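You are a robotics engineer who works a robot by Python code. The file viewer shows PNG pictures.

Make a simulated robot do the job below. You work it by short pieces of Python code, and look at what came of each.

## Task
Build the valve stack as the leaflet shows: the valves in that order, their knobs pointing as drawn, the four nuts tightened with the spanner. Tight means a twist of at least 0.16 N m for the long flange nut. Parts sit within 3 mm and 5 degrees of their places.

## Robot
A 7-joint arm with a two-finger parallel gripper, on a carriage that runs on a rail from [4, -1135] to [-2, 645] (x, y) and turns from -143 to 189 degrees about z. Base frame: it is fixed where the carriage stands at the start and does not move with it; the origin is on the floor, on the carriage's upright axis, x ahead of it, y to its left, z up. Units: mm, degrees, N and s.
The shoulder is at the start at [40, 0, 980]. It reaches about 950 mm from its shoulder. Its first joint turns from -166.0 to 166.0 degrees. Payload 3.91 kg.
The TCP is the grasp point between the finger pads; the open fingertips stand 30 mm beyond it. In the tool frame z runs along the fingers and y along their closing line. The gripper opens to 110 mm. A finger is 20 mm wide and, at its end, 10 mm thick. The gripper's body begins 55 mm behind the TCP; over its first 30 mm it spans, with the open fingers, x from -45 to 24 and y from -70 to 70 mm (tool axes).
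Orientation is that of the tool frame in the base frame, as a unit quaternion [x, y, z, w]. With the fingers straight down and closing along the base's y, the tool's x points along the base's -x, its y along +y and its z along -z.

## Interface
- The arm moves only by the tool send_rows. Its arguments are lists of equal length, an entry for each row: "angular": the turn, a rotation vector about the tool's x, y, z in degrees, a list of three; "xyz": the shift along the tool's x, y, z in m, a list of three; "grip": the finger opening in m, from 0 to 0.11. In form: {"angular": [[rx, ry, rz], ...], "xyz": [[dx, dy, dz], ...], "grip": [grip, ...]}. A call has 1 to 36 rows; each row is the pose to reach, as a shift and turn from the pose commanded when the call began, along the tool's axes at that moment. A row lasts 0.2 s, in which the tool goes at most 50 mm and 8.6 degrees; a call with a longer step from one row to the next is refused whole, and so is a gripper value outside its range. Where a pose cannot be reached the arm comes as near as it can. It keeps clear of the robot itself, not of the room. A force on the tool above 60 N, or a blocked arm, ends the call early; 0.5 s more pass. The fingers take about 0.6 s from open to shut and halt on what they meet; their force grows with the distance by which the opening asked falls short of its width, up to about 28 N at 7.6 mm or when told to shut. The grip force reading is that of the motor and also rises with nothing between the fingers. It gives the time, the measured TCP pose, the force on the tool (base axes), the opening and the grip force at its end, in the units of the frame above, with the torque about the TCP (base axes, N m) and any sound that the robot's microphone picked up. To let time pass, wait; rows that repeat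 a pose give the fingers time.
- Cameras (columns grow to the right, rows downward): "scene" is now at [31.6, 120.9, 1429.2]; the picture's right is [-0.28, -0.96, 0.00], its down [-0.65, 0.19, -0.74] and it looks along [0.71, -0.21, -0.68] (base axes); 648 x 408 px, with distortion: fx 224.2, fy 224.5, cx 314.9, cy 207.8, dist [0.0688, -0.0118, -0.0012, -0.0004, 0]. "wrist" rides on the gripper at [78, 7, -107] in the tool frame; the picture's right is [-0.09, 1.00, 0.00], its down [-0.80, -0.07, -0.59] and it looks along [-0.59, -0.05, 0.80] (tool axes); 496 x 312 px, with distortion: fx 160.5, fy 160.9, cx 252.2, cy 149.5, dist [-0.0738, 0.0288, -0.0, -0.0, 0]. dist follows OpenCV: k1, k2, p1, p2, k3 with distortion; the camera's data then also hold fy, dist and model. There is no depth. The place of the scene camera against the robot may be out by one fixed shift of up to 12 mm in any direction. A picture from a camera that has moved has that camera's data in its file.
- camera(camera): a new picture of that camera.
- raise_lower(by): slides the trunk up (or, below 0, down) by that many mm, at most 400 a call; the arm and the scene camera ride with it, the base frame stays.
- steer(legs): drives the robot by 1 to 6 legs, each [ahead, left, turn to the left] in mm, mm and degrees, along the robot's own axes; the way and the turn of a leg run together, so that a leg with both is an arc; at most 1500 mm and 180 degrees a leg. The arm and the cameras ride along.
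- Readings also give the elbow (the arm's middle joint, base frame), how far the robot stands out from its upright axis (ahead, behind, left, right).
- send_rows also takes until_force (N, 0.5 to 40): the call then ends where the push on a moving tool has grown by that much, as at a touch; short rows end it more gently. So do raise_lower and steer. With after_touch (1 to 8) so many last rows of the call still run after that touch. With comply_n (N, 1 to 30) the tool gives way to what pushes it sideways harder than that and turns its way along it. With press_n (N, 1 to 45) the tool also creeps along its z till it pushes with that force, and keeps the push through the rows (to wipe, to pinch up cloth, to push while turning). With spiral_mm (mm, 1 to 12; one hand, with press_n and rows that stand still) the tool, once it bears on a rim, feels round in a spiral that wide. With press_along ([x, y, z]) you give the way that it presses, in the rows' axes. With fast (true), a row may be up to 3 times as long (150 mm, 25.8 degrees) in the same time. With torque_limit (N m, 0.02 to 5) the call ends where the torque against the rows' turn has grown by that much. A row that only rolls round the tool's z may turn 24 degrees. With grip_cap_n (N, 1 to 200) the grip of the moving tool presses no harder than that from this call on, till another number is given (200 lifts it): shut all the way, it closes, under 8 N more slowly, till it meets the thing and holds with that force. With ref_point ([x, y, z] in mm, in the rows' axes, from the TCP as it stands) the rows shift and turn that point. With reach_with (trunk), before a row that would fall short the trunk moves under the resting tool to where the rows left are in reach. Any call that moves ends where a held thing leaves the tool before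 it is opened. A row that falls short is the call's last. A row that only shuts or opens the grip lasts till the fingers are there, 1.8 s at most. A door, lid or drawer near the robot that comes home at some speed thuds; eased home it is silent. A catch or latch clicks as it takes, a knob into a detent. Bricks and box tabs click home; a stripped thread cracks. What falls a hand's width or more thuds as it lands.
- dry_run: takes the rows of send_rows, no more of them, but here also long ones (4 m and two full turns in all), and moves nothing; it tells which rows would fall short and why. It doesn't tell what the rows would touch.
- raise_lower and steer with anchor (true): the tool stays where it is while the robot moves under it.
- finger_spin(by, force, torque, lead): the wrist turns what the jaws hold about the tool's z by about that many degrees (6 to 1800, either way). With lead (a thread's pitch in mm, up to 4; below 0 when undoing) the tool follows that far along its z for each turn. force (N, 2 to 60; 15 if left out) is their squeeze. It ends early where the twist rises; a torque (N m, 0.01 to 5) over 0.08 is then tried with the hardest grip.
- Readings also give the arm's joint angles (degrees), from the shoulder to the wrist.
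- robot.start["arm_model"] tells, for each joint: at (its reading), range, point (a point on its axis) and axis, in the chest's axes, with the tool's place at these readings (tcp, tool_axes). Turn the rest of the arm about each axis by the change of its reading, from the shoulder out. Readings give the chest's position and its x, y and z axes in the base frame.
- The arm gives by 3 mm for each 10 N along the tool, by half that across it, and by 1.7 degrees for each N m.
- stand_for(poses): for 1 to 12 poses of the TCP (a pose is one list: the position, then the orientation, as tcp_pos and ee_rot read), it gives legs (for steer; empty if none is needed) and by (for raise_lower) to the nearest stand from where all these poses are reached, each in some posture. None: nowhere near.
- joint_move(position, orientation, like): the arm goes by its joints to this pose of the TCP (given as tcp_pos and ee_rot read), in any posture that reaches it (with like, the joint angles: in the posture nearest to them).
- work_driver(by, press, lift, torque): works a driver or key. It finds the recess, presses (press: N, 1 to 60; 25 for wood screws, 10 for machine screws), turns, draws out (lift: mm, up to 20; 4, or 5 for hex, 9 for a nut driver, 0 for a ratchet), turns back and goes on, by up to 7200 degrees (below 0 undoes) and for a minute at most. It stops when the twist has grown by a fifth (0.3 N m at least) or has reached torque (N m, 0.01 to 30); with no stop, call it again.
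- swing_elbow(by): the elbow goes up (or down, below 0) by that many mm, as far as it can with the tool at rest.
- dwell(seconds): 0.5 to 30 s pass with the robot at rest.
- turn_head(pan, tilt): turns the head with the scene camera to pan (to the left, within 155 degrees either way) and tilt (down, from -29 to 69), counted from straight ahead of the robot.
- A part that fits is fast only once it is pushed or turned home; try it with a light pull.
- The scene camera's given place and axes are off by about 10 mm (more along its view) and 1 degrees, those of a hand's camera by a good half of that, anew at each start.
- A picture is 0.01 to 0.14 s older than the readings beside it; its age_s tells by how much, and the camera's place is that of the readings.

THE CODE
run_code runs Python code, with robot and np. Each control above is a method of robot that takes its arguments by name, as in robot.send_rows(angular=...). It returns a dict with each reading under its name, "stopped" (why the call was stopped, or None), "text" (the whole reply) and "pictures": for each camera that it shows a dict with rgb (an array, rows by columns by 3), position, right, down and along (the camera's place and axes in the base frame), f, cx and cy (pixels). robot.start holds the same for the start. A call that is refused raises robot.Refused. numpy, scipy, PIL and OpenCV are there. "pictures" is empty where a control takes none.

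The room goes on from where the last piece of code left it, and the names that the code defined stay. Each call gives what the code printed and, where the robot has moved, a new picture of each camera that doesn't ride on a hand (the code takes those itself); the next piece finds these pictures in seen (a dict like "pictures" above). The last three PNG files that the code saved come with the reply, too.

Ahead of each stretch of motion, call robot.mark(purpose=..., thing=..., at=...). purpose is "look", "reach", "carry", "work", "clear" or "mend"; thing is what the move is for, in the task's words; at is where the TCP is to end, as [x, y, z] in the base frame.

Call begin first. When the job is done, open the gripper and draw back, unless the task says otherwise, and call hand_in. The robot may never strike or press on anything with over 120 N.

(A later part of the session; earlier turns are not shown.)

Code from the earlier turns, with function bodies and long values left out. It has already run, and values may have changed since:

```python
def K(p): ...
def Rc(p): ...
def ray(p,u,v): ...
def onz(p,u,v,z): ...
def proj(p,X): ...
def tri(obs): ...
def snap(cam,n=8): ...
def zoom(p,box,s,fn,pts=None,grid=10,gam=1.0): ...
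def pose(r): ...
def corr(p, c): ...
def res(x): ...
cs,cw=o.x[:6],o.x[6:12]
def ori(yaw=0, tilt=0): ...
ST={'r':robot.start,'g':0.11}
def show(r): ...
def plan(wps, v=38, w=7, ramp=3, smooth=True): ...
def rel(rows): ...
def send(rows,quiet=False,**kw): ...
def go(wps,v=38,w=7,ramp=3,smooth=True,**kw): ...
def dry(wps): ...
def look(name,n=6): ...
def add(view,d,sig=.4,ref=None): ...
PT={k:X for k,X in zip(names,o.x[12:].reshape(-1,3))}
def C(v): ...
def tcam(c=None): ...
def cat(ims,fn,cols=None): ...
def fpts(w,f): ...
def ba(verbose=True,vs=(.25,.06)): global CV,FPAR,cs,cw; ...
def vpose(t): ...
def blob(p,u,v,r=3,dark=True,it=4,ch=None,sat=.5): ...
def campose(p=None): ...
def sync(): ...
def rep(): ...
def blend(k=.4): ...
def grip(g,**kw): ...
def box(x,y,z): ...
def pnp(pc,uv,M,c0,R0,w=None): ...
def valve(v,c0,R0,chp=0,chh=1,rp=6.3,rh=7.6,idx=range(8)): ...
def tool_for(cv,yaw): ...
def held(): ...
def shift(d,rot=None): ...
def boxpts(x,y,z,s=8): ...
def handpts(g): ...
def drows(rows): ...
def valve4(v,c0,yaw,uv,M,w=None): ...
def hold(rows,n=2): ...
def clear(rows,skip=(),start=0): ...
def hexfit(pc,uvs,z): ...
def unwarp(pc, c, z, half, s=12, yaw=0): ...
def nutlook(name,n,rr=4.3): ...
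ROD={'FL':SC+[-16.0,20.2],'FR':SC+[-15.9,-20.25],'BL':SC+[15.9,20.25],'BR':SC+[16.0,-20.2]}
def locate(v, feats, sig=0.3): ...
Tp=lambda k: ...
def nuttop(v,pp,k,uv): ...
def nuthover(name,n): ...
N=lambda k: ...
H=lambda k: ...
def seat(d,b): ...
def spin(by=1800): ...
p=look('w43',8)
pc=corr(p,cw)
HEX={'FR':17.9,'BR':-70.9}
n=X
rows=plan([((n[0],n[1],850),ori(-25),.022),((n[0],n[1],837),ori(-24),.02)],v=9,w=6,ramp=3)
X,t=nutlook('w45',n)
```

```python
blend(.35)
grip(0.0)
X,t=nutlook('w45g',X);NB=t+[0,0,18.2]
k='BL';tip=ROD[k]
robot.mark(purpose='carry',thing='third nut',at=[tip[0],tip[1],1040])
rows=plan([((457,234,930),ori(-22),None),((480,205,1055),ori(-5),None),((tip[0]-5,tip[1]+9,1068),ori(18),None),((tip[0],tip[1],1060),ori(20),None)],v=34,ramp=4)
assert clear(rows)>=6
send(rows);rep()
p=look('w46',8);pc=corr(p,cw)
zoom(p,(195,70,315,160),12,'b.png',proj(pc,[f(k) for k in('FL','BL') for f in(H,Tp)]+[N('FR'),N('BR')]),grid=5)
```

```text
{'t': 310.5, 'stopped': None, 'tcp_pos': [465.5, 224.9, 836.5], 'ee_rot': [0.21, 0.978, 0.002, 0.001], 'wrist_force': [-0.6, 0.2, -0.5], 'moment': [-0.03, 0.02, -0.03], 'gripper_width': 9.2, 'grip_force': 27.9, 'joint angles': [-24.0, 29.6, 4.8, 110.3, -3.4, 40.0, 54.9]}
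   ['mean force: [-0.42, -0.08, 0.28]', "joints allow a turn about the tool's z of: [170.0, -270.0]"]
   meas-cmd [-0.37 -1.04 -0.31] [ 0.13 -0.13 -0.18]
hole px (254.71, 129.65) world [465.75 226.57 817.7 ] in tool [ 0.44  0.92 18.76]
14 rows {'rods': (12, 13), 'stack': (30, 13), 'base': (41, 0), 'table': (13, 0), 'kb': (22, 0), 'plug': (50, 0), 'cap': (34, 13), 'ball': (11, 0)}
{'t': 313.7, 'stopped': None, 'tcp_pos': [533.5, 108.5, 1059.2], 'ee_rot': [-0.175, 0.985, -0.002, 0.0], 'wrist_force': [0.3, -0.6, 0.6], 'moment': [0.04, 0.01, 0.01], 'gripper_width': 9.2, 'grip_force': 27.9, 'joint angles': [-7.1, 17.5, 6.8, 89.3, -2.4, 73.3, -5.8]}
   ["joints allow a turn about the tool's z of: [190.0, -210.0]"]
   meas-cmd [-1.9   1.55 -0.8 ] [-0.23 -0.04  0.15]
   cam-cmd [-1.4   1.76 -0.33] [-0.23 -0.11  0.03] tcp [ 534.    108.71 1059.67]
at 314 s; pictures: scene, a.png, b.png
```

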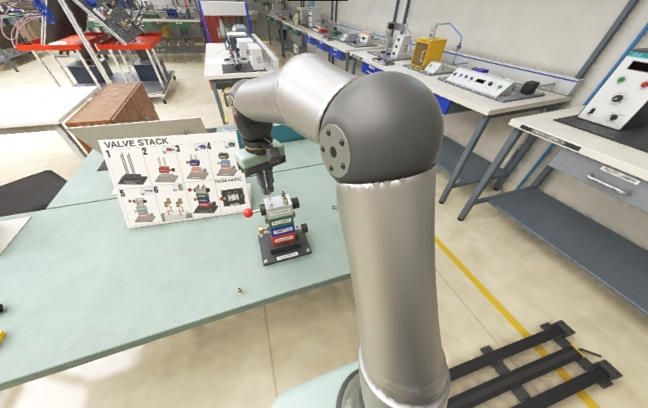

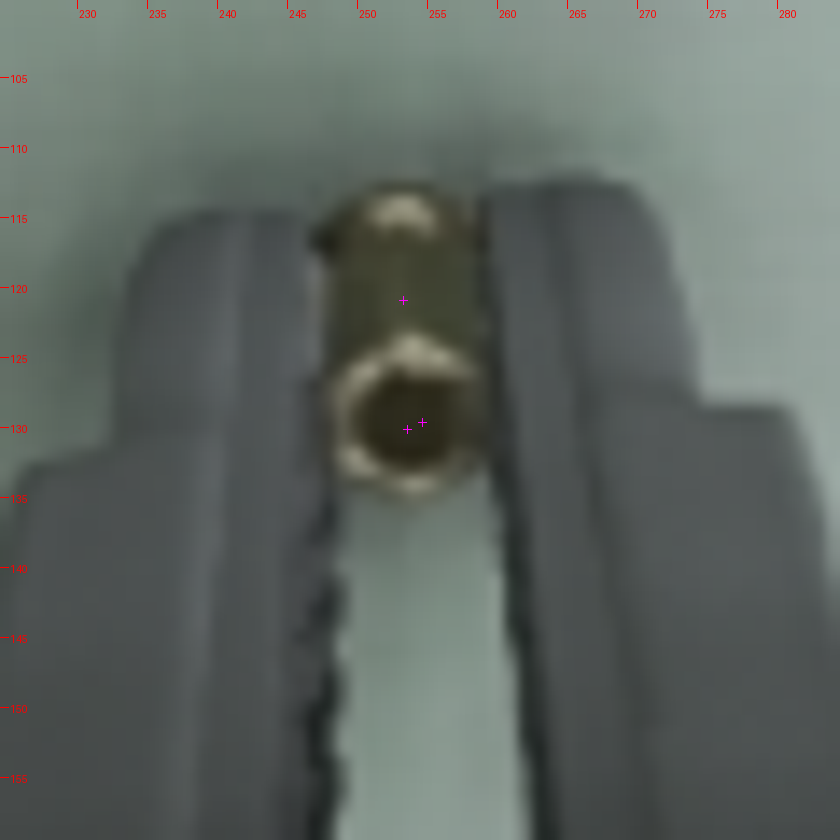

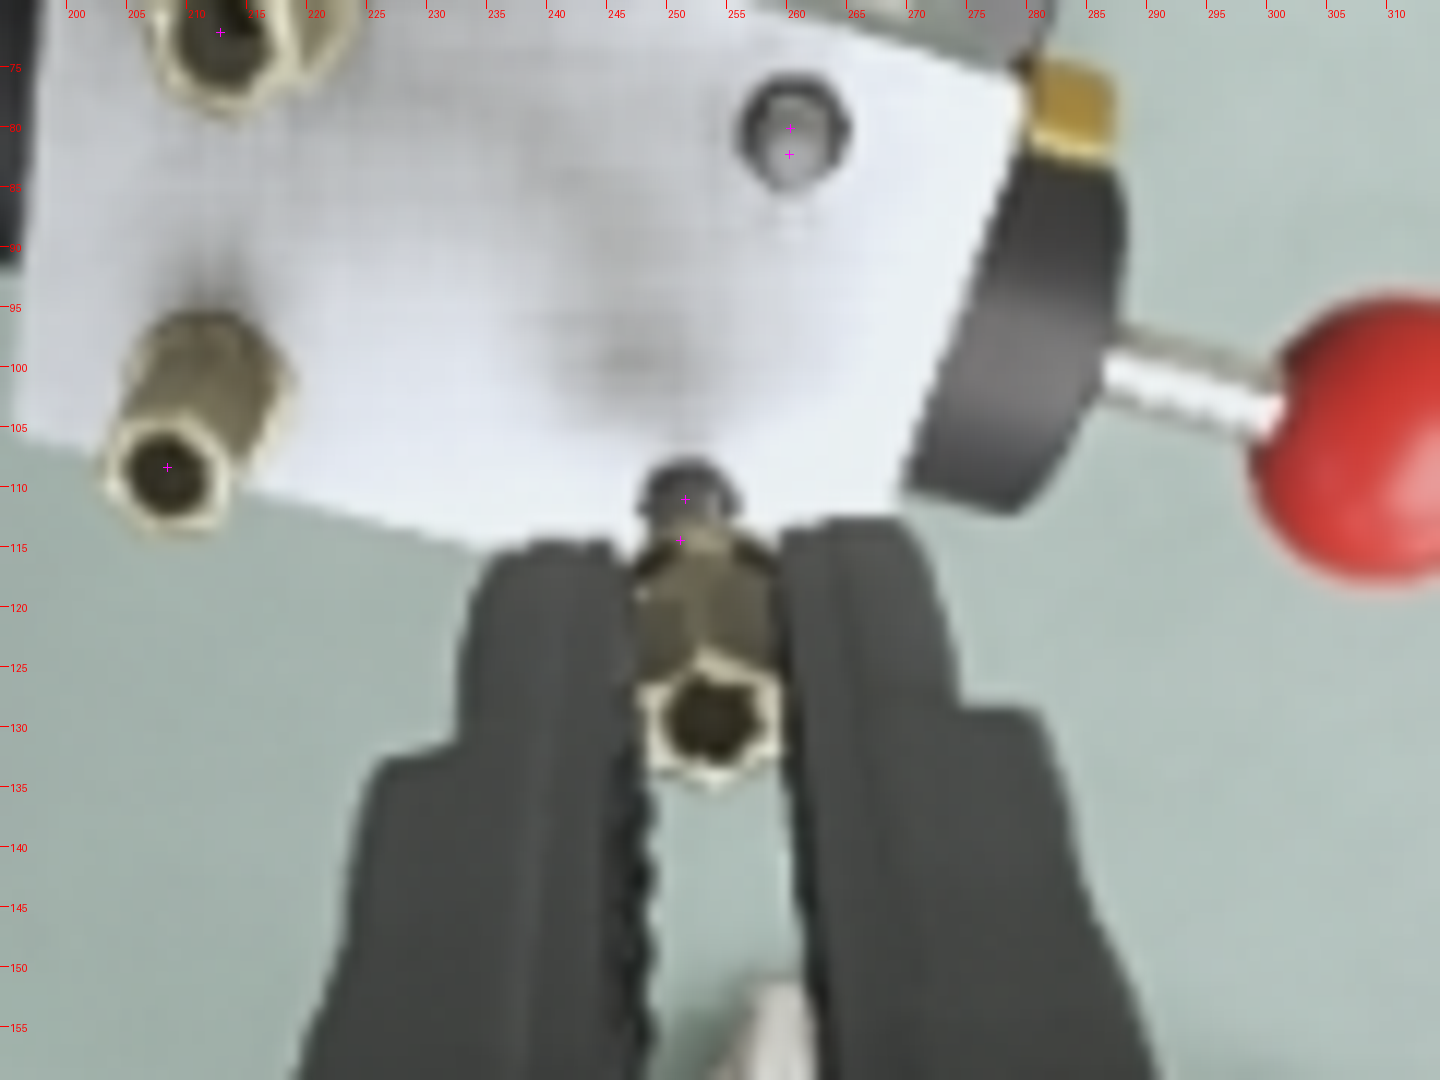

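```python
NB=np.array([.65,.15,36.95])
def nb(p,k,r=4.8): return (N(k),blob(p,*proj(corr(p,cw),N(k))[0],r=r,it=10))
f=[nb(p,'FR',5.2),nb(p,'BR'),(H('FL'),(260.7,80.3)),(Tp('FL'),(260.4,82.6)),(H('BL'),(251.9,111.5))];print(f)
pp,qq=locate('w46',f)
b=pp+qq.apply(NB);d=np.array(Tp(k))-b;print(pp,'nut bottom',b,'to rod',d)
go([shift([d[0]*.75,d[1]*.75,-5],[.15,0,0]),shift([d[0]*.75,d[1]*.75,d[2]+3.5],[.15,0,0])],v=4,ramp=2,smooth=False);rep()
p=look('w47',8);pc=corr(p,cw)
f=[nb(p,'FR',5.4),nb(p,'BR',5)]
zoom(p,(195,65,315,155),12,'b.png',[*proj(pc,[f(k) for k in('FL','BL') for f in(H,Tp)]),f[0][1],f[1][1]],grid=5)
pp,qq=locate('w47',f)
b=pp+qq.apply(NB);d=np.array(Tp(k))-b;print(pp,'nut bottom',b,'to rod',d)
```

```text
[((np.float64(503.6), np.float64(66.45), 1017.1), (212.89, 72.73)), ((np.float64(535.5), np.float64(66.5), 1017.1), (208.37, 108.96)), ((np.float64(503.5), np.float64(107.4), 999.0), (260.7, 80.3)), ((np.float64(503.5), np.float64(106.9), 1007.8), (260.4, 82.6)), ((np.float64(535.4), np.float64(107.45), 999.0), (251.9, 111.5))]
shift [-0.08 -0.16 -0.67] res [ 0.05 -0.2   0.11 -0.13 -0.15  0.21  0.1   0.11 -0.15 -0.01]
[ 533.92  108.55 1059.  ] nut bottom [ 533.33  108.33 1022.05] to rod [  2.07  -1.38 -14.25]
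{'t': 314.9, 'stopped': None, 'tcp_pos': [534.7, 106.1, 1049.3], 'ee_rot': [-0.174, 0.985, 0.001, 0.002], 'wrist_force': [0.1, 0.1, 0.2], 'moment': [-0.01, -0.04, -0.01], 'gripper_width': 9.2, 'grip_force': 28.1, 'joint angles': [-6.7, 17.9, 6.7, 90.5, -2.0, 71.4, -6.3]}
   ["joints allow a turn about the tool's z of: [190.0, -210.0]"]
   meas-cmd [-2.25  0.18  0.05] [ 0.   -0.21  0.04]
   cam-cmd [-0.36  1.   -2.44] [ 0.07 -0.17  0.07] tcp [ 536.59  106.91 1046.81]
shift [-0.48 -0.37 -0.01] res [-0.02 -0.05  0.01  0.02]
[ 536.11  106.55 1046.8 ] nut bottom [ 535.56  106.61 1009.85] to rod [-0.16  0.34 -2.05]
at 315 s; pictures: scene, b.png
```

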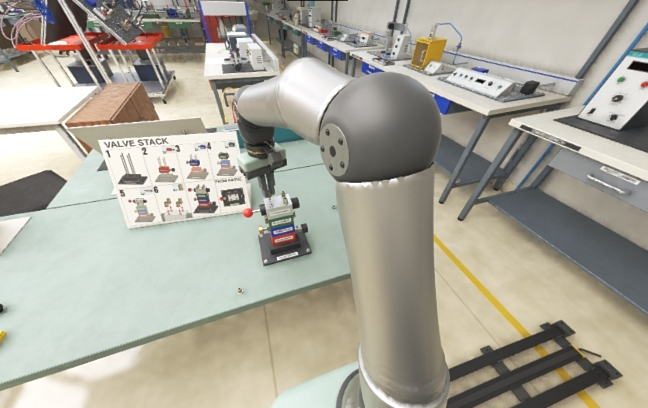

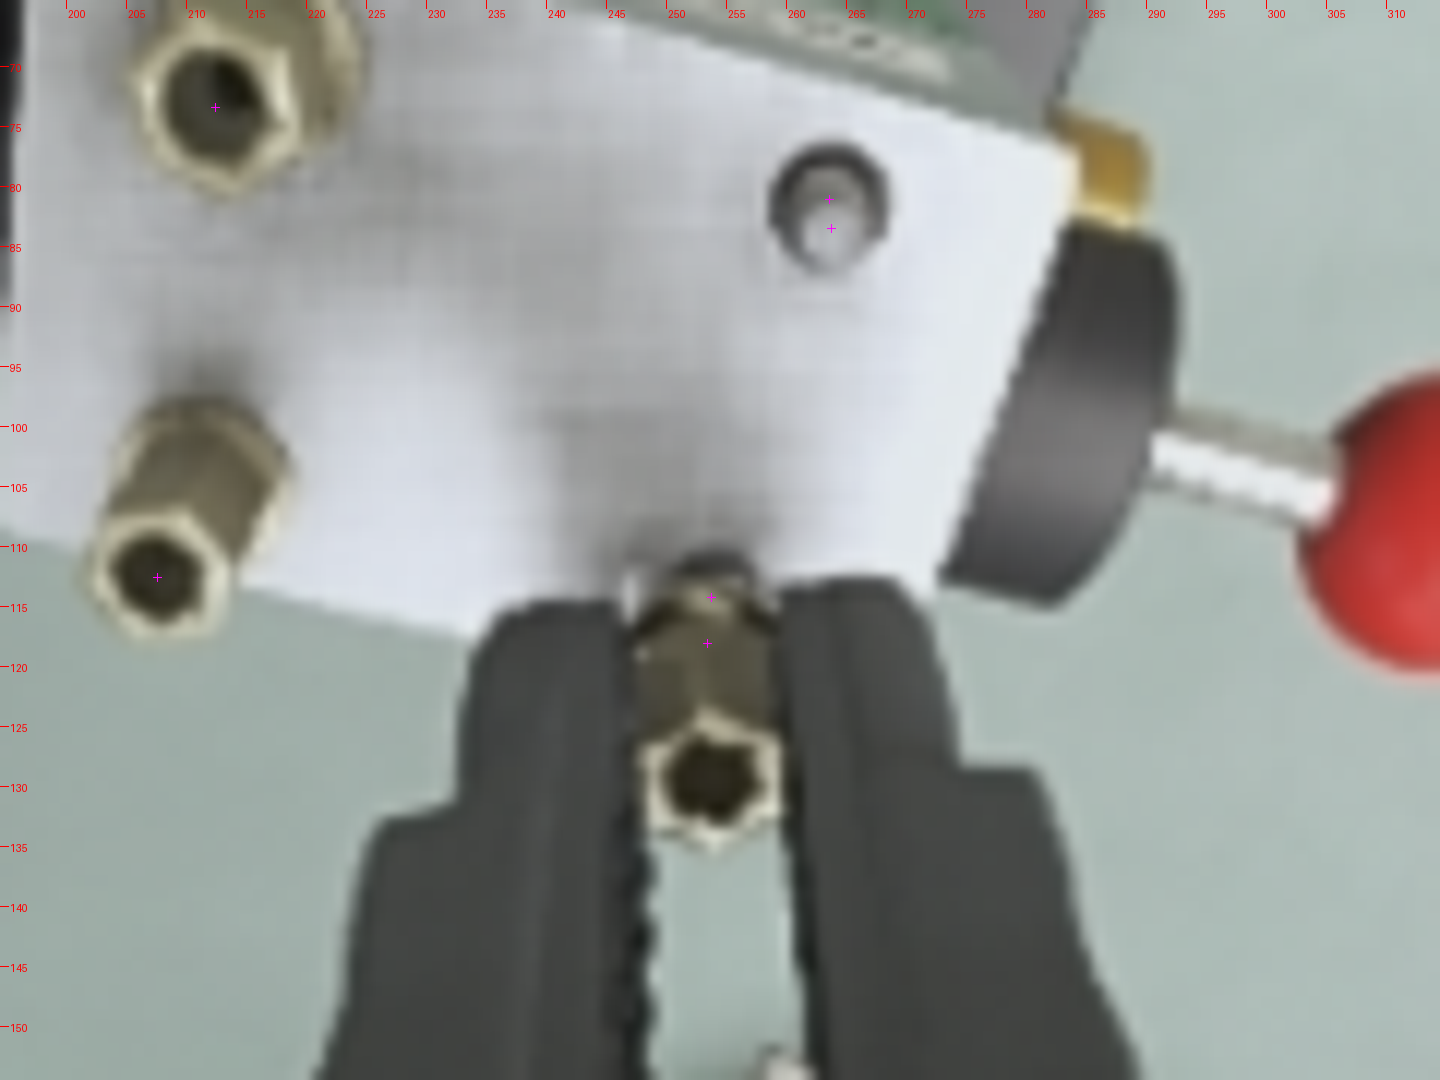

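```python
z0=campose()[0][2]
seat(d,b)
zb=b[2]+campose()[0][2]-z0
if zb<1004:
    robot.mark(purpose='work',thing='third nut',at=[535.4,107,1036])
    r=spin()
    if not r['stopped']: r=spin(720)
p=look('w48',8);pc=corr(p,cw)
zoom(p,(180,60,330,175),9,'b.png',proj(pc,[f(k) for k in('FL',) for f in(H,Tp)]+[N('FR'),N('BR'),N('BL')]),grid=5)
```

```text
{'t': 317.0, 'stopped': "stopped in row 8: the force on the tool changed by as much as was asked; the commanded pose now lies on the row's line, as far along as the tool got", 'tcp_pos': [535.6, 105.8, 1039.2], 'ee_rot': [-0.174, 0.985, 0.001, 0.004], 'wrist_force': [2.8, -1.0, 0.5], 'moment': [0.0, -0.05, -0.02], 'gripper_width': 9.4, 'grip_force': 27.9, 'joint angles': [-6.8, 18.1, 6.7, 91.5, -2.1, 70.1, -6.1]}
   ["joints allow a turn about the tool's z of: [190.0, -210.0]", "stopped in row 8: the force on the tool changed by as much as was asked; the commanded pose now lies on the row's line, as far along as the tool got"]
   meas-cmd [0. 0. 0.] [0. 0. 0.]
   cam-cmd [2.12 2.22 1.76] [ 0.08 -0.07 -0.03] tcp [ 537.72  108.02 1040.96]
nut bottom z 1004.0009923972018
at 317 s; pictures: scene, b.png
```

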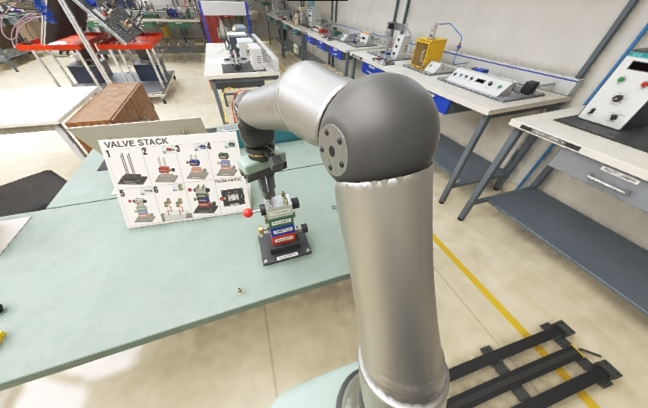

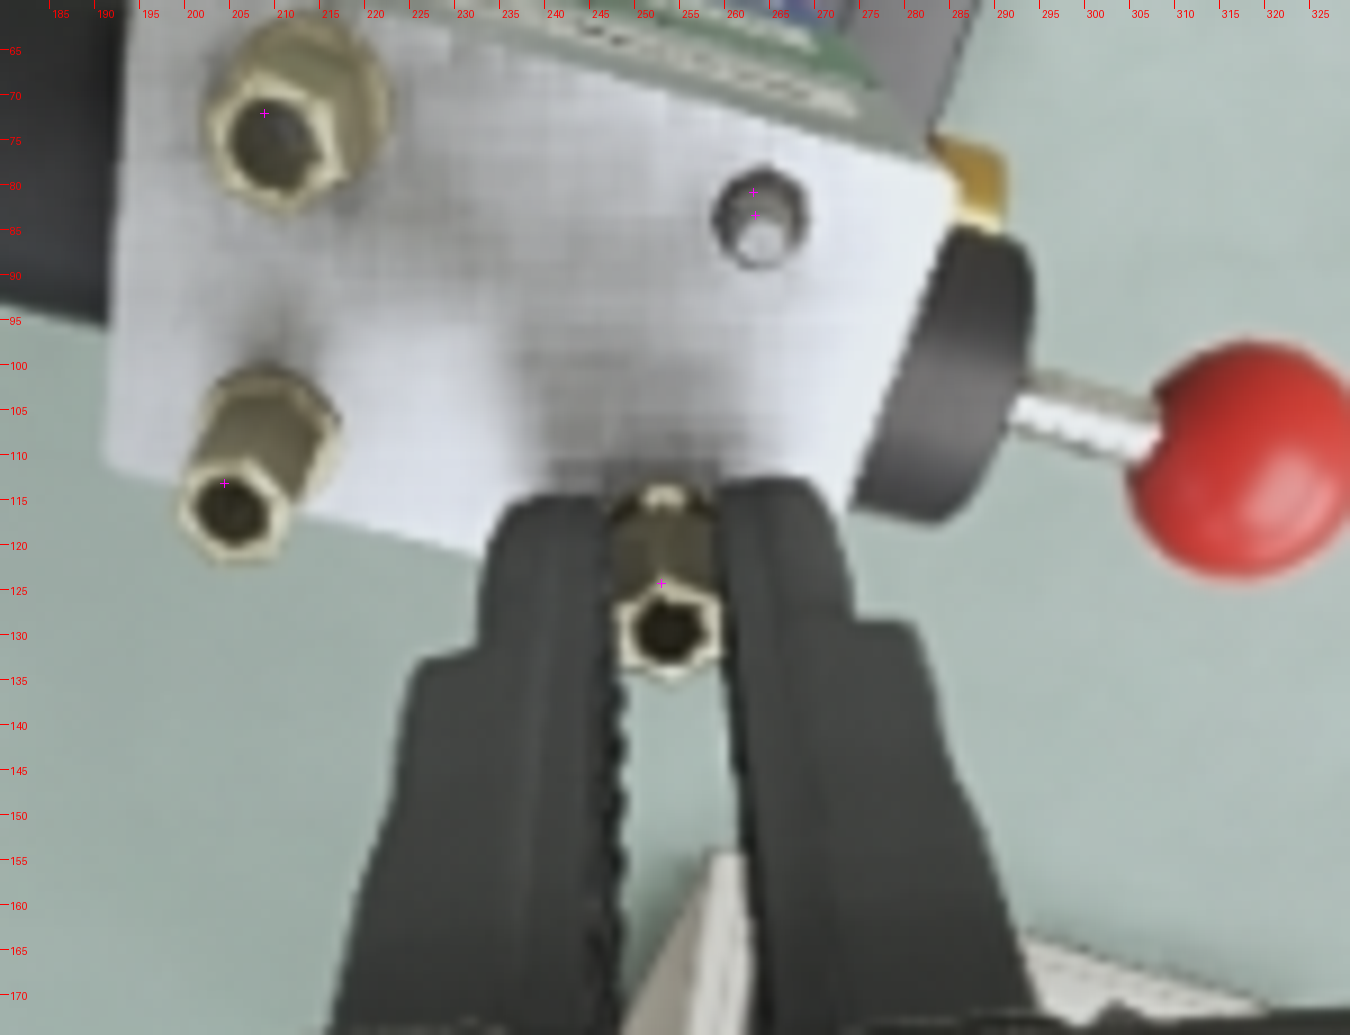

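```python
f=[(N('FR'),blob(p,209.9,75.3,r=5.6,it=8)),(N('BR'),blob(p,205.3,116.3,r=5,it=8)),(H('FL'),(264.1,83.3)),(Tp('FL'),(264.1,86.3))]
pp,qq=locate('w48',f,sig=.15)
b=pp+qq.apply(NB);print(pp,'nut bottom',b,'to rod',np.array(Tp(k))-b)
h=blob(p,253.9,129.4,r=4.3,it=8);print(h);nuttop('w48',pp,'BL',h)
```

```text
shift [-1.71 -1.08 -1.21] res [ 0.   -0.29 -0.02 -0.19 -0.12  0.35  0.11  0.14]
[ 536.01  106.94 1039.75] nut bottom [ 535.67  107.04 1002.79] to rod [-0.27 -0.09  5.01]
(253.76, 129.59)
nut top z [1021.32] [ 0.04 -0.  ]
at 317 s; pictures: none, as the robot has not moved
```

```python
robot.mark(purpose='work',thing='third nut',at=[535.4,107,1036])
r=spin()
if not r['stopped']: r=spin(720)
p=look('w49',8);pc=corr(p,cw)
zoom(p,(180,60,330,175),9,'b.png',proj(pc,[f(k) for k in('FL',) for f in(H,Tp)]+[N('FR'),N('BR'),N('BL')]),grid=5)
```

```text
{'t': 379.9, 'stopped': None, 'tcp_pos': [535.9, 106.2, 1037.6], 'ee_rot': [0.967, 0.253, 0.0, 0.001], 'wrist_force': [0.8, 0.1, 0.0], 'moment': [0.03, -0.03, 0.0], 'gripper_width': 17.4, 'grip_force': 0.0, 'joint angles': [-27.6, 19.2, -19.8, 91.5, 6.7, 70.4, 157.3]}
   ['mean force: [0.14, -0.07, -0.17]', 'fingers rolled: 1250.0', 'strokes: 8']
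[ 535.48  106.68 1037.27] [   0.05    0.03 -150.68]
{'t': 399.7, 'stopped': 'the twist at the wrist rose to the torque asked for', 'tcp_pos': [536.3, 107.6, 1037.2], 'ee_rot': [0.678, 0.735, -0.001, -0.001], 'wrist_force': [0.7, -0.5, 0.1], 'moment': [-0.03, 0.0, -0.02], 'gripper_width': 17.4, 'grip_force': 0.0, 'joint angles': [-19.8, 18.6, -9.6, 91.4, 3.2, 70.3, 95.0]}
   ['mean force: [0.07, -0.18, -0.09]', 'fingers rolled: 134.0', 'strokes: 3', 'stopped: the twist at the wrist rose to the torque asked for']
[ 536.34  107.54 1037.09] [ -0.04  -0.06 -85.42]
at 400 s; pictures: scene, b.png
```

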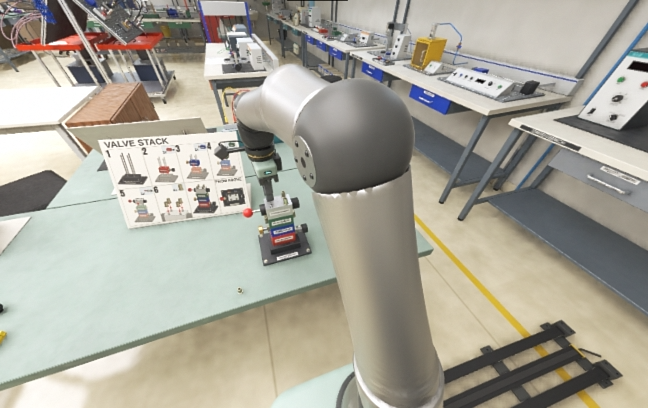

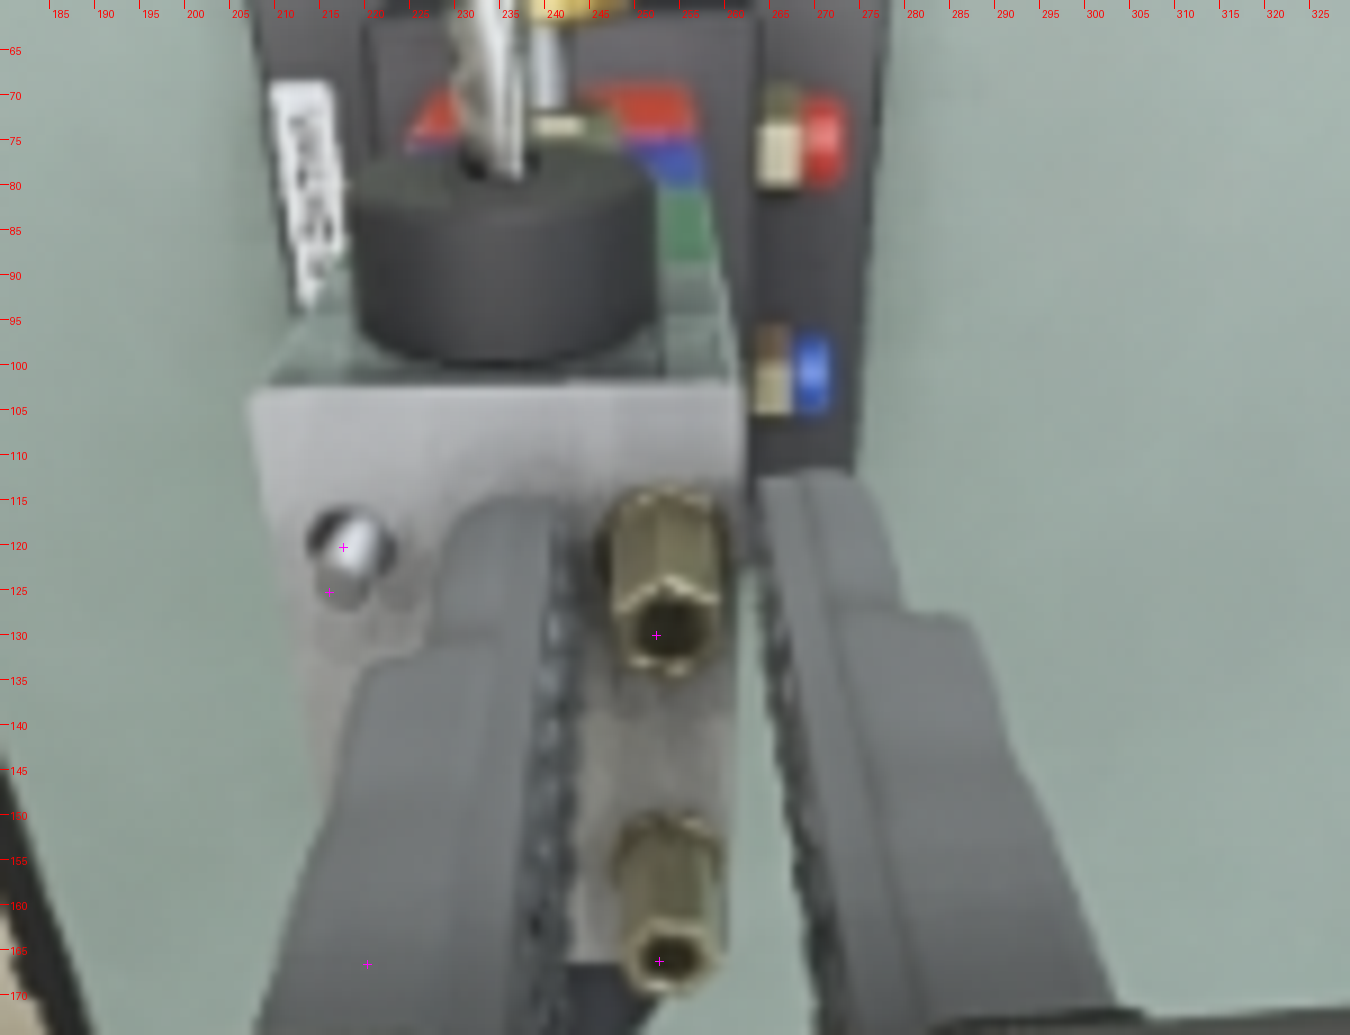

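```python
HEX['BL']=-85.4
robot.mark(purpose='clear',thing='third nut',at=[536,107,1062])
n=PT['n1']
rows=plan([(ST['p']+[0,0,25],ori(-84),.02),((470,165,1070),ori(-60),.028),((405,228,1000),ori(-35),.028),((n[0],n[1],885),ori(-25),.028)],v=32,w=7.5)
assert clear(rows,start=2)>=7
robot.mark(purpose='reach',thing='fourth nut',at=[n[0],n[1],837])
send(rows);rep()
X,av=nuthover('w50',n)
```

```text
14 rows {'rods': (18, 2), 'stack': (36, 2), 'table': (55, 13), 'cap': (40, 2), 'ball': (44, 2)}
{'t': 402.8, 'stopped': None, 'tcp_pos': [391.6, 240.3, 884.1], 'ee_rot': [0.214, 0.977, -0.001, 0.0], 'wrist_force': [-0.5, -0.7, -0.2], 'moment': [0.02, -0.01, 0.01], 'gripper_width': 27.2, 'grip_force': 0.0, 'joint angles': [-29.8, 18.3, 5.1, 119.2, -2.4, 42.6, 61.1]}
   ["joints allow a turn about the tool's z of: [170.0, -290.0]"]
   meas-cmd [-0.65 -0.23 -0.9 ] [-0.11  0.02  0.29]
   cam-cmd [ 1.05 -1.05 -0.6 ] [-0.05  0.03  0.32] tcp [393.3  239.48 884.4 ]
(253.57, 108.22) [393.84 240.03 817.7 ]
vertex dir [(np.float64(-2.5), np.float64(6.1)), (np.float64(-1.8), np.float64(6.5)), (np.float64(-3.2), np.float64(4.9))]
at 403 s; pictures: scene, a.png
```

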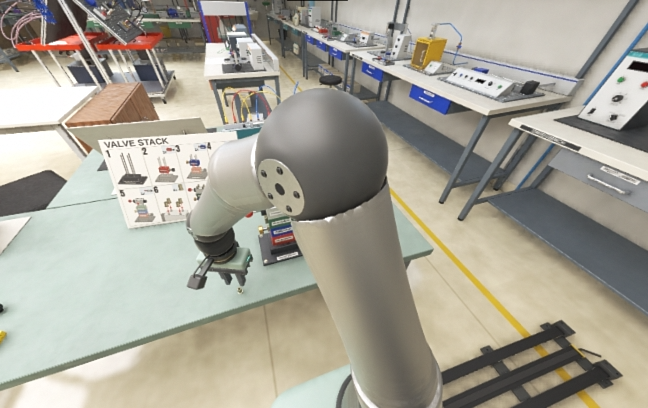

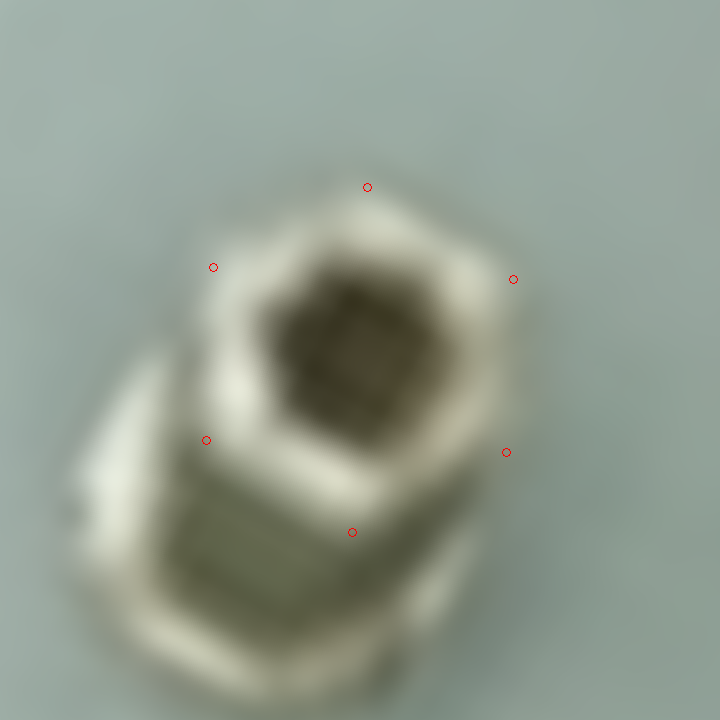

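```python
blend(.35);n=X-[.7,0,0]
rows=plan([((n[0],n[1],850),ori(-4),.022),((n[0],n[1],837),ori(-2.5),.02)],v=9,w=6,ramp=3)
assert clear(rows)>=5
send(rows);rep()
X,t=nutlook('w51',n)
if abs(t[0])<.9 and abs(t[1])<1.8 and 17<t[2]<21.5:
    blend(.35);grip(0.0);NB=np.array([t[0],.15,t[2]+18.2])
    k='FL';tip=ROD[k]
    robot.mark(purpose='carry',thing='fourth nut',at=[tip[0],tip[1],1040])
    rows=plan([((398,232,930),ori(-2),None),((450,175,1055),ori(5),None),((tip[0]-7,tip[1]+9,1068),ori(10),None),((tip[0],tip[1],1060),ori(10),None)],v=34,ramp=4)
    assert clear(rows)>=6
    send(rows);rep()
    p=look('w52',8);pc=corr(p,cw)
    zoom(p,(195,80,315,170),12,'b.png',proj(pc,[f(k) for k in('FL',) for f in(H,Tp)]+[N('FR'),N('BR'),N('BL')]),grid=5)
```

```text
8 rows {'table': (7, 7)}
{'t': 404.7, 'stopped': None, 'tcp_pos': [392.0, 238.7, 837.3], 'ee_rot': [0.022, 1.0, -0.001, -0.001], 'wrist_force': [-0.4, 0.1, 0.1], 'moment': [-0.01, 0.02, 0.0], 'gripper_width': 20.6, 'grip_force': 0.0, 'joint angles': [-26.4, 23.8, 9.0, 121.0, -6.2, 35.8, 42.3]}
   ["joints allow a turn about the tool's z of: [190.0, -260.0]"]
   meas-cmd [-1.14 -1.33  0.3 ] [-0.11  0.12 -0.02]
   cam-cmd [-0.34 -0.23 -0.28] [-0.06  0.21 -0.14] tcp [392.8  239.8  836.72]
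hole px (255.47, 129.73) world [392.65 241.32 817.7 ] in tool [ 0.15  1.54 19.02]
{'t': 405.3, 'stopped': None, 'tcp_pos': [392.0, 238.7, 837.3], 'ee_rot': [0.022, 1.0, -0.001, -0.001], 'wrist_force': [-0.4, 0.2, -0.1], 'moment': [-0.02, -0.02, -0.02], 'gripper_width': 9.3, 'grip_force': 27.7, 'joint angles': [-26.4, 23.8, 9.0, 121.0, -6.2, 35.8, 42.3]}
   ['mean force: [0.11, 0.32, -0.42]', "joints allow a turn about the tool's z of: [190.0, -260.0]"]
   meas-cmd [-1.02 -1.25  0.4 ] [-0.09  0.04  0.03]
14 rows {'rods': (12, 13), 'stack': (30, 13), 'table': (13, 0), 'cap': (34, 13), 'ball': (42, 13)}
{'t': 408.5, 'stopped': None, 'tcp_pos': [503.0, 109.1, 1061.1], 'ee_rot': [-0.085, 0.996, -0.001, -0.001], 'wrist_force': [0.2, -0.3, 0.1], 'moment': [-0.03, -0.03, 0.05], 'gripper_width': 9.3, 'grip_force': 27.7, 'joint angles': [-9.7, 12.9, 4.3, 95.4, -1.1, 72.0, 4.4]}
   ["joints allow a turn about the tool's z of: [170.0, -180.0]"]
   meas-cmd [-0.5  2.2  1.1] [-0.12  0.1  -0.24]
   cam-cmd [-1.24  2.24  0.53] [-0.16  0.11 -0.3 ] tcp [ 502.26  109.14 1060.53]
at 409 s; pictures: scene, a.png, b.png
```

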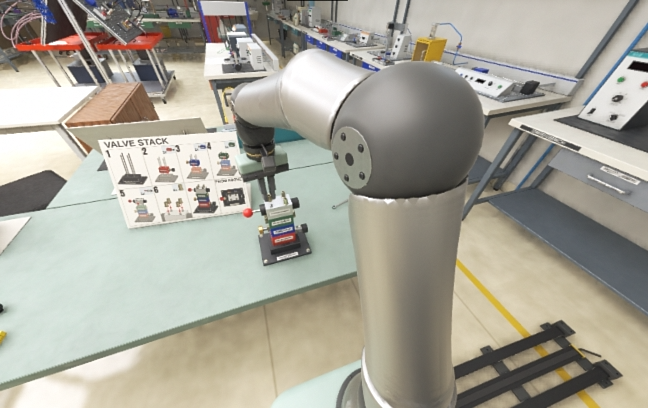

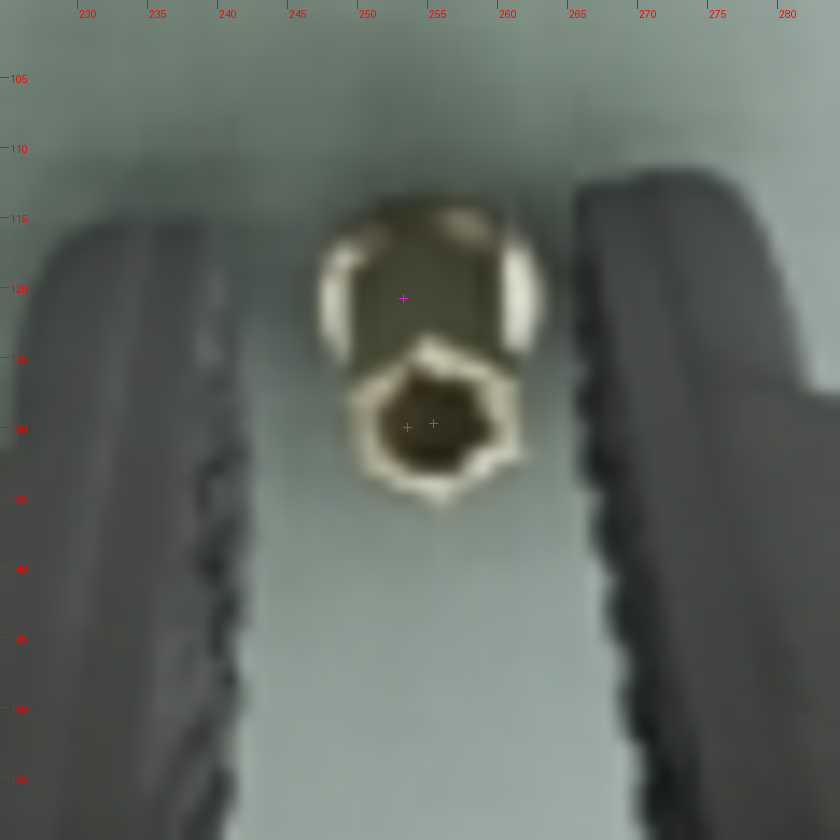

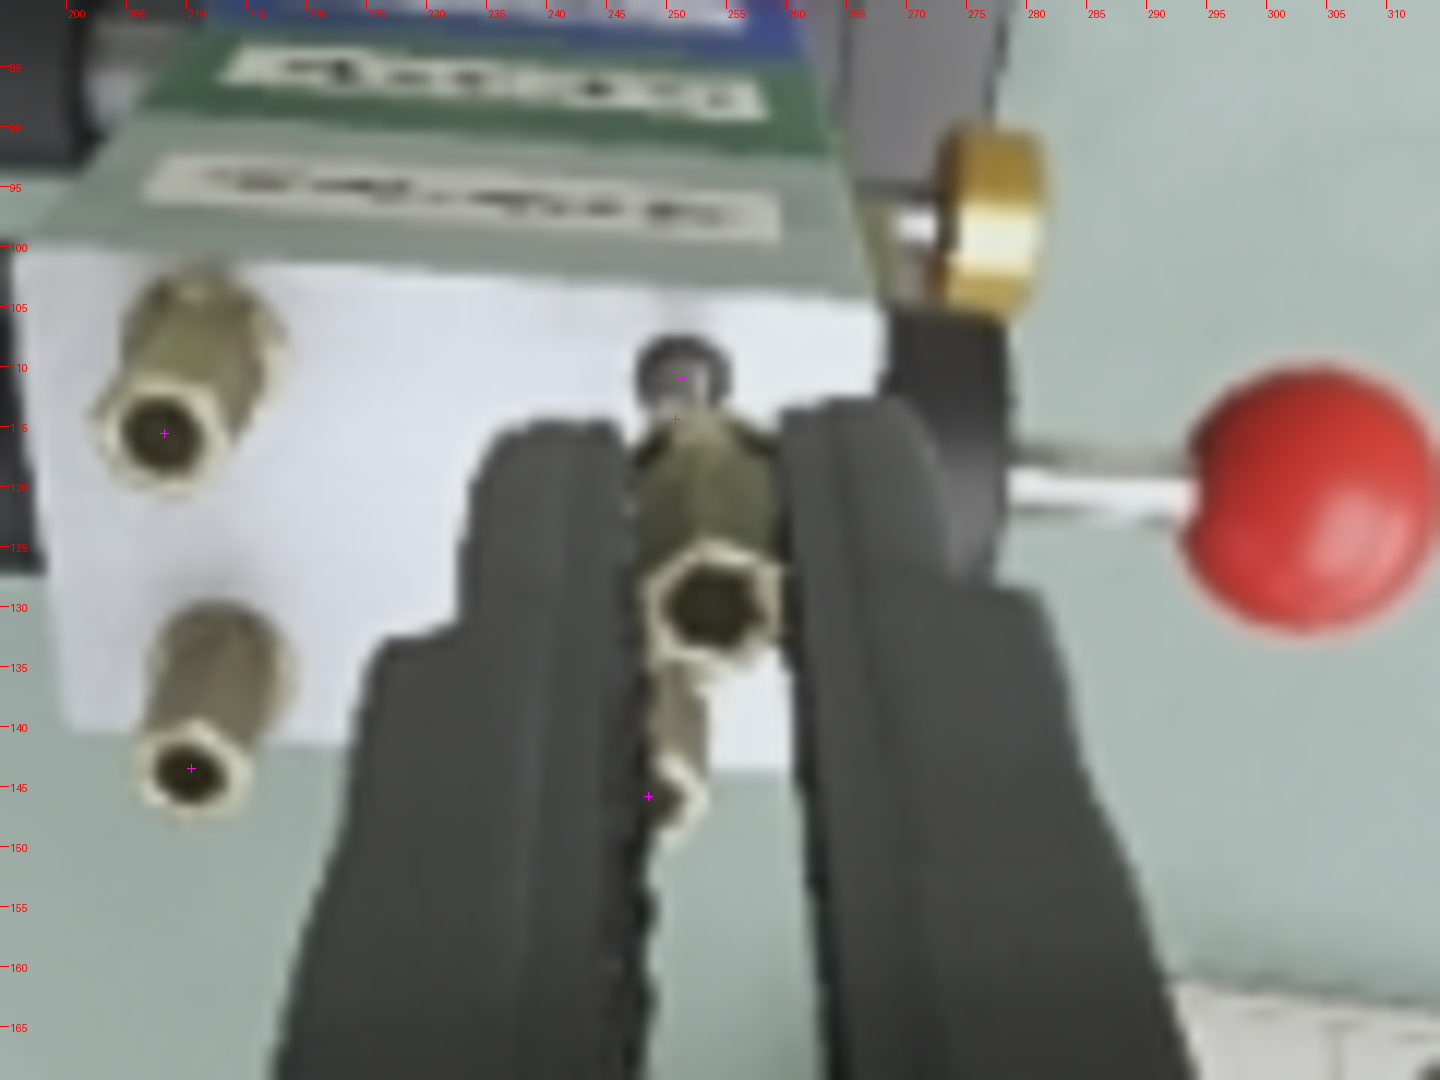

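```python
print(blob(p,254,130,r=4.3,it=8));NB=np.array([0.0,.3,37.2])
f=[nb(p,'FR',4.6),nb(p,'BR',4),(H('FL'),(251.4,111.2))]
pp,qq=locate('w52',f,.2)
b=pp+qq.apply(NB);d=np.array(Tp(k))-b;print(pp,'nut bottom',b,'to rod',d)
go([shift([d[0]*.75,d[1]*.75,-5],[.1,0,0]),shift([d[0]*.75,d[1]*.75,d[2]+3.5],[.1,0,0])],v=4,ramp=2,smooth=False);rep()
p=look('w53',8);pc=corr(p,cw)
f=[nb(p,'FR',4.8),nb(p,'BR',4.2)]
zoom(p,(195,80,315,170),12,'b.png',[*proj(pc,[f(k) for k in('FL',) for f in(H,Tp)]),f[0][1],f[1][1]],grid=5)
pp,qq=locate('w53',f,.15)
b=pp+qq.apply(NB);d=np.array(Tp(k))-b;print(pp,'nut bottom',b,'to rod',d)
```

```text
(253.97, 130.11)
shift [ 0.25  0.02 -0.89] res [ 0.03  0.07  0.09 -0.04 -0.13 -0.05]
[ 502.51  109.16 1059.64] nut bottom [ 502.38  109.36 1022.44] to rod [  1.12  -2.46 -14.64]
{'t': 409.8, 'stopped': None, 'tcp_pos': [502.9, 104.1, 1049.6], 'ee_rot': [-0.086, 0.996, 0.003, 0.0], 'wrist_force': [-0.8, 0.5, 0.1], 'moment': [-0.01, 0.01, -0.01], 'gripper_width': 9.3, 'grip_force': 28.2, 'joint angles': [-9.2, 13.1, 4.1, 96.9, -0.6, 70.0, 3.6]}
   ["joints allow a turn about the tool's z of: [170.0, -180.0]"]
   meas-cmd [-1.44 -0.96  0.74] [ 0.24  0.03 -0.13]
   cam-cmd [-1.17 -0.23  1.03] [ 0.3   0.05 -0.2 ] tcp [ 503.17  104.83 1049.89]
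shift [-1.3   0.97  0.91] res [ 0.07 -0.2  -0.06  0.21]
[ 501.87  105.81 1050.8 ] nut bottom [ 501.79  106.36 1013.6 ] to rod [ 1.71  0.54 -5.8 ]
at 410 s; pictures: scene, b.png
```

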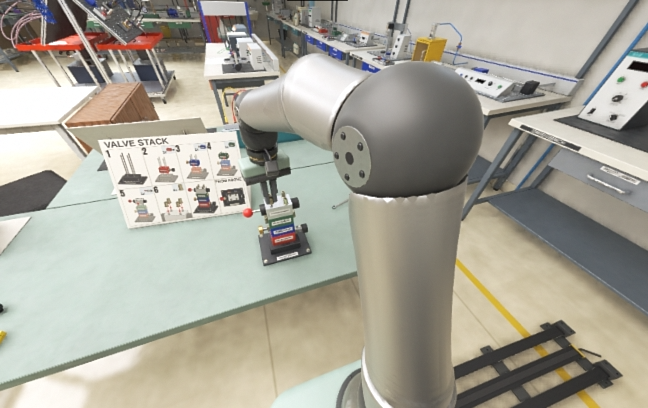

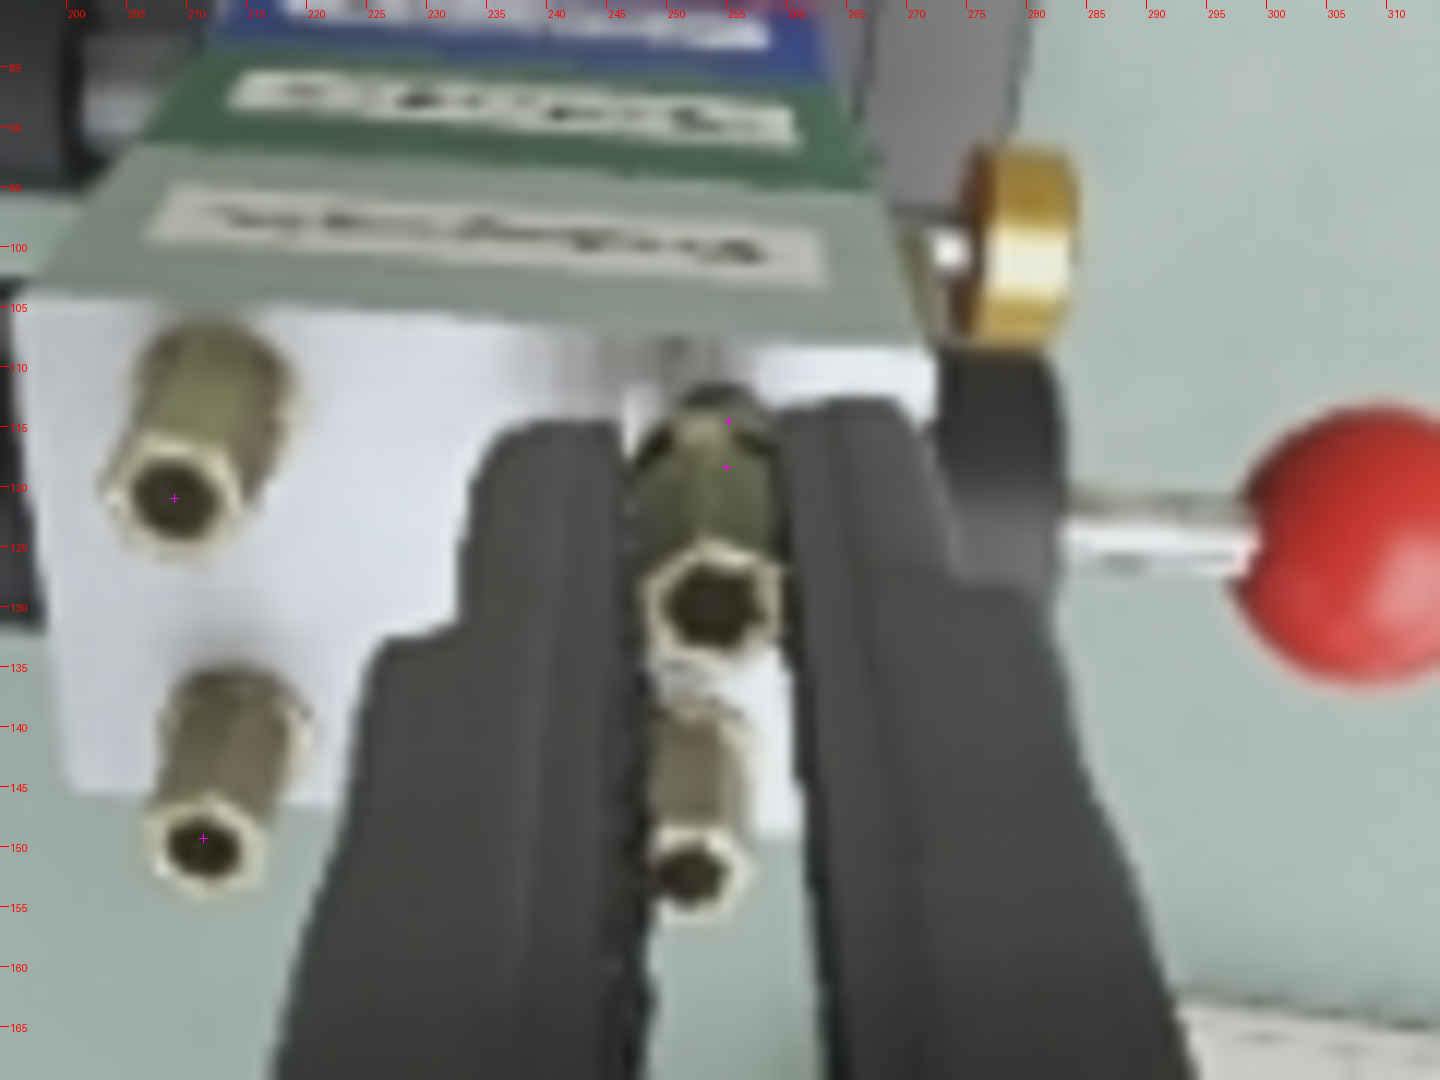

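```python
pp,qq=locate('w53',[(N('FR'),(209.1,121.1)),(N('BR'),(211.4,149.9)),(N('BL'),(251.9,152.4))],.2)
b=pp+qq.apply(NB);d=np.array(Tp(k))-b;print(pp,'nut bottom',b,'to rod',d)
if np.hypot(*d[:2])<1.6:
    seat(d,b)
    p=look('w54',8);pc=corr(p,cw)
    zoom(p,(195,90,315,170),12,'b.png',proj(pc,[N('FR'),N('BR'),N('BL')]),grid=5)
```

```text
shift [-0.53  0.55 -0.91] res [ 0.06 -0.07  0.05  0.16 -0.1  -0.12]
[ 502.64  105.38 1048.98] nut bottom [ 502.56  105.94 1011.78] to rod [ 0.94  0.96 -3.98]
{'t': 412.3, 'stopped': "stopped in row 10: the force on the tool changed by as much as was asked; the commanded pose now lies on the row's line, as far along as the tool got", 'tcp_pos': [503.4, 106.2, 1040.4], 'ee_rot': [-0.086, 0.996, 0.003, 0.0], 'wrist_force': [0.6, 0.4, 0.7], 'moment': [0.0, -0.02, -0.05], 'gripper_width': 9.3, 'grip_force': 28.4, 'joint angles': [-9.3, 13.6, 4.2, 97.7, -0.7, 68.7, 3.8]}
   ["joints allow a turn about the tool's z of: [170.0, -180.0]", "stopped in row 10: the force on the tool changed by as much as was asked; the commanded pose now lies on the row's line, as far along as the tool got"]
   meas-cmd [0. 0. 0.] [0. 0. 0.]
   cam-cmd [ 0.7  -0.2  -0.36] [-0.03 -0.1  -0.12] tcp [ 504.1   106.   1040.04]
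nut bottom z 1001.9302770210804
at 412 s; pictures: scene, b.png
```

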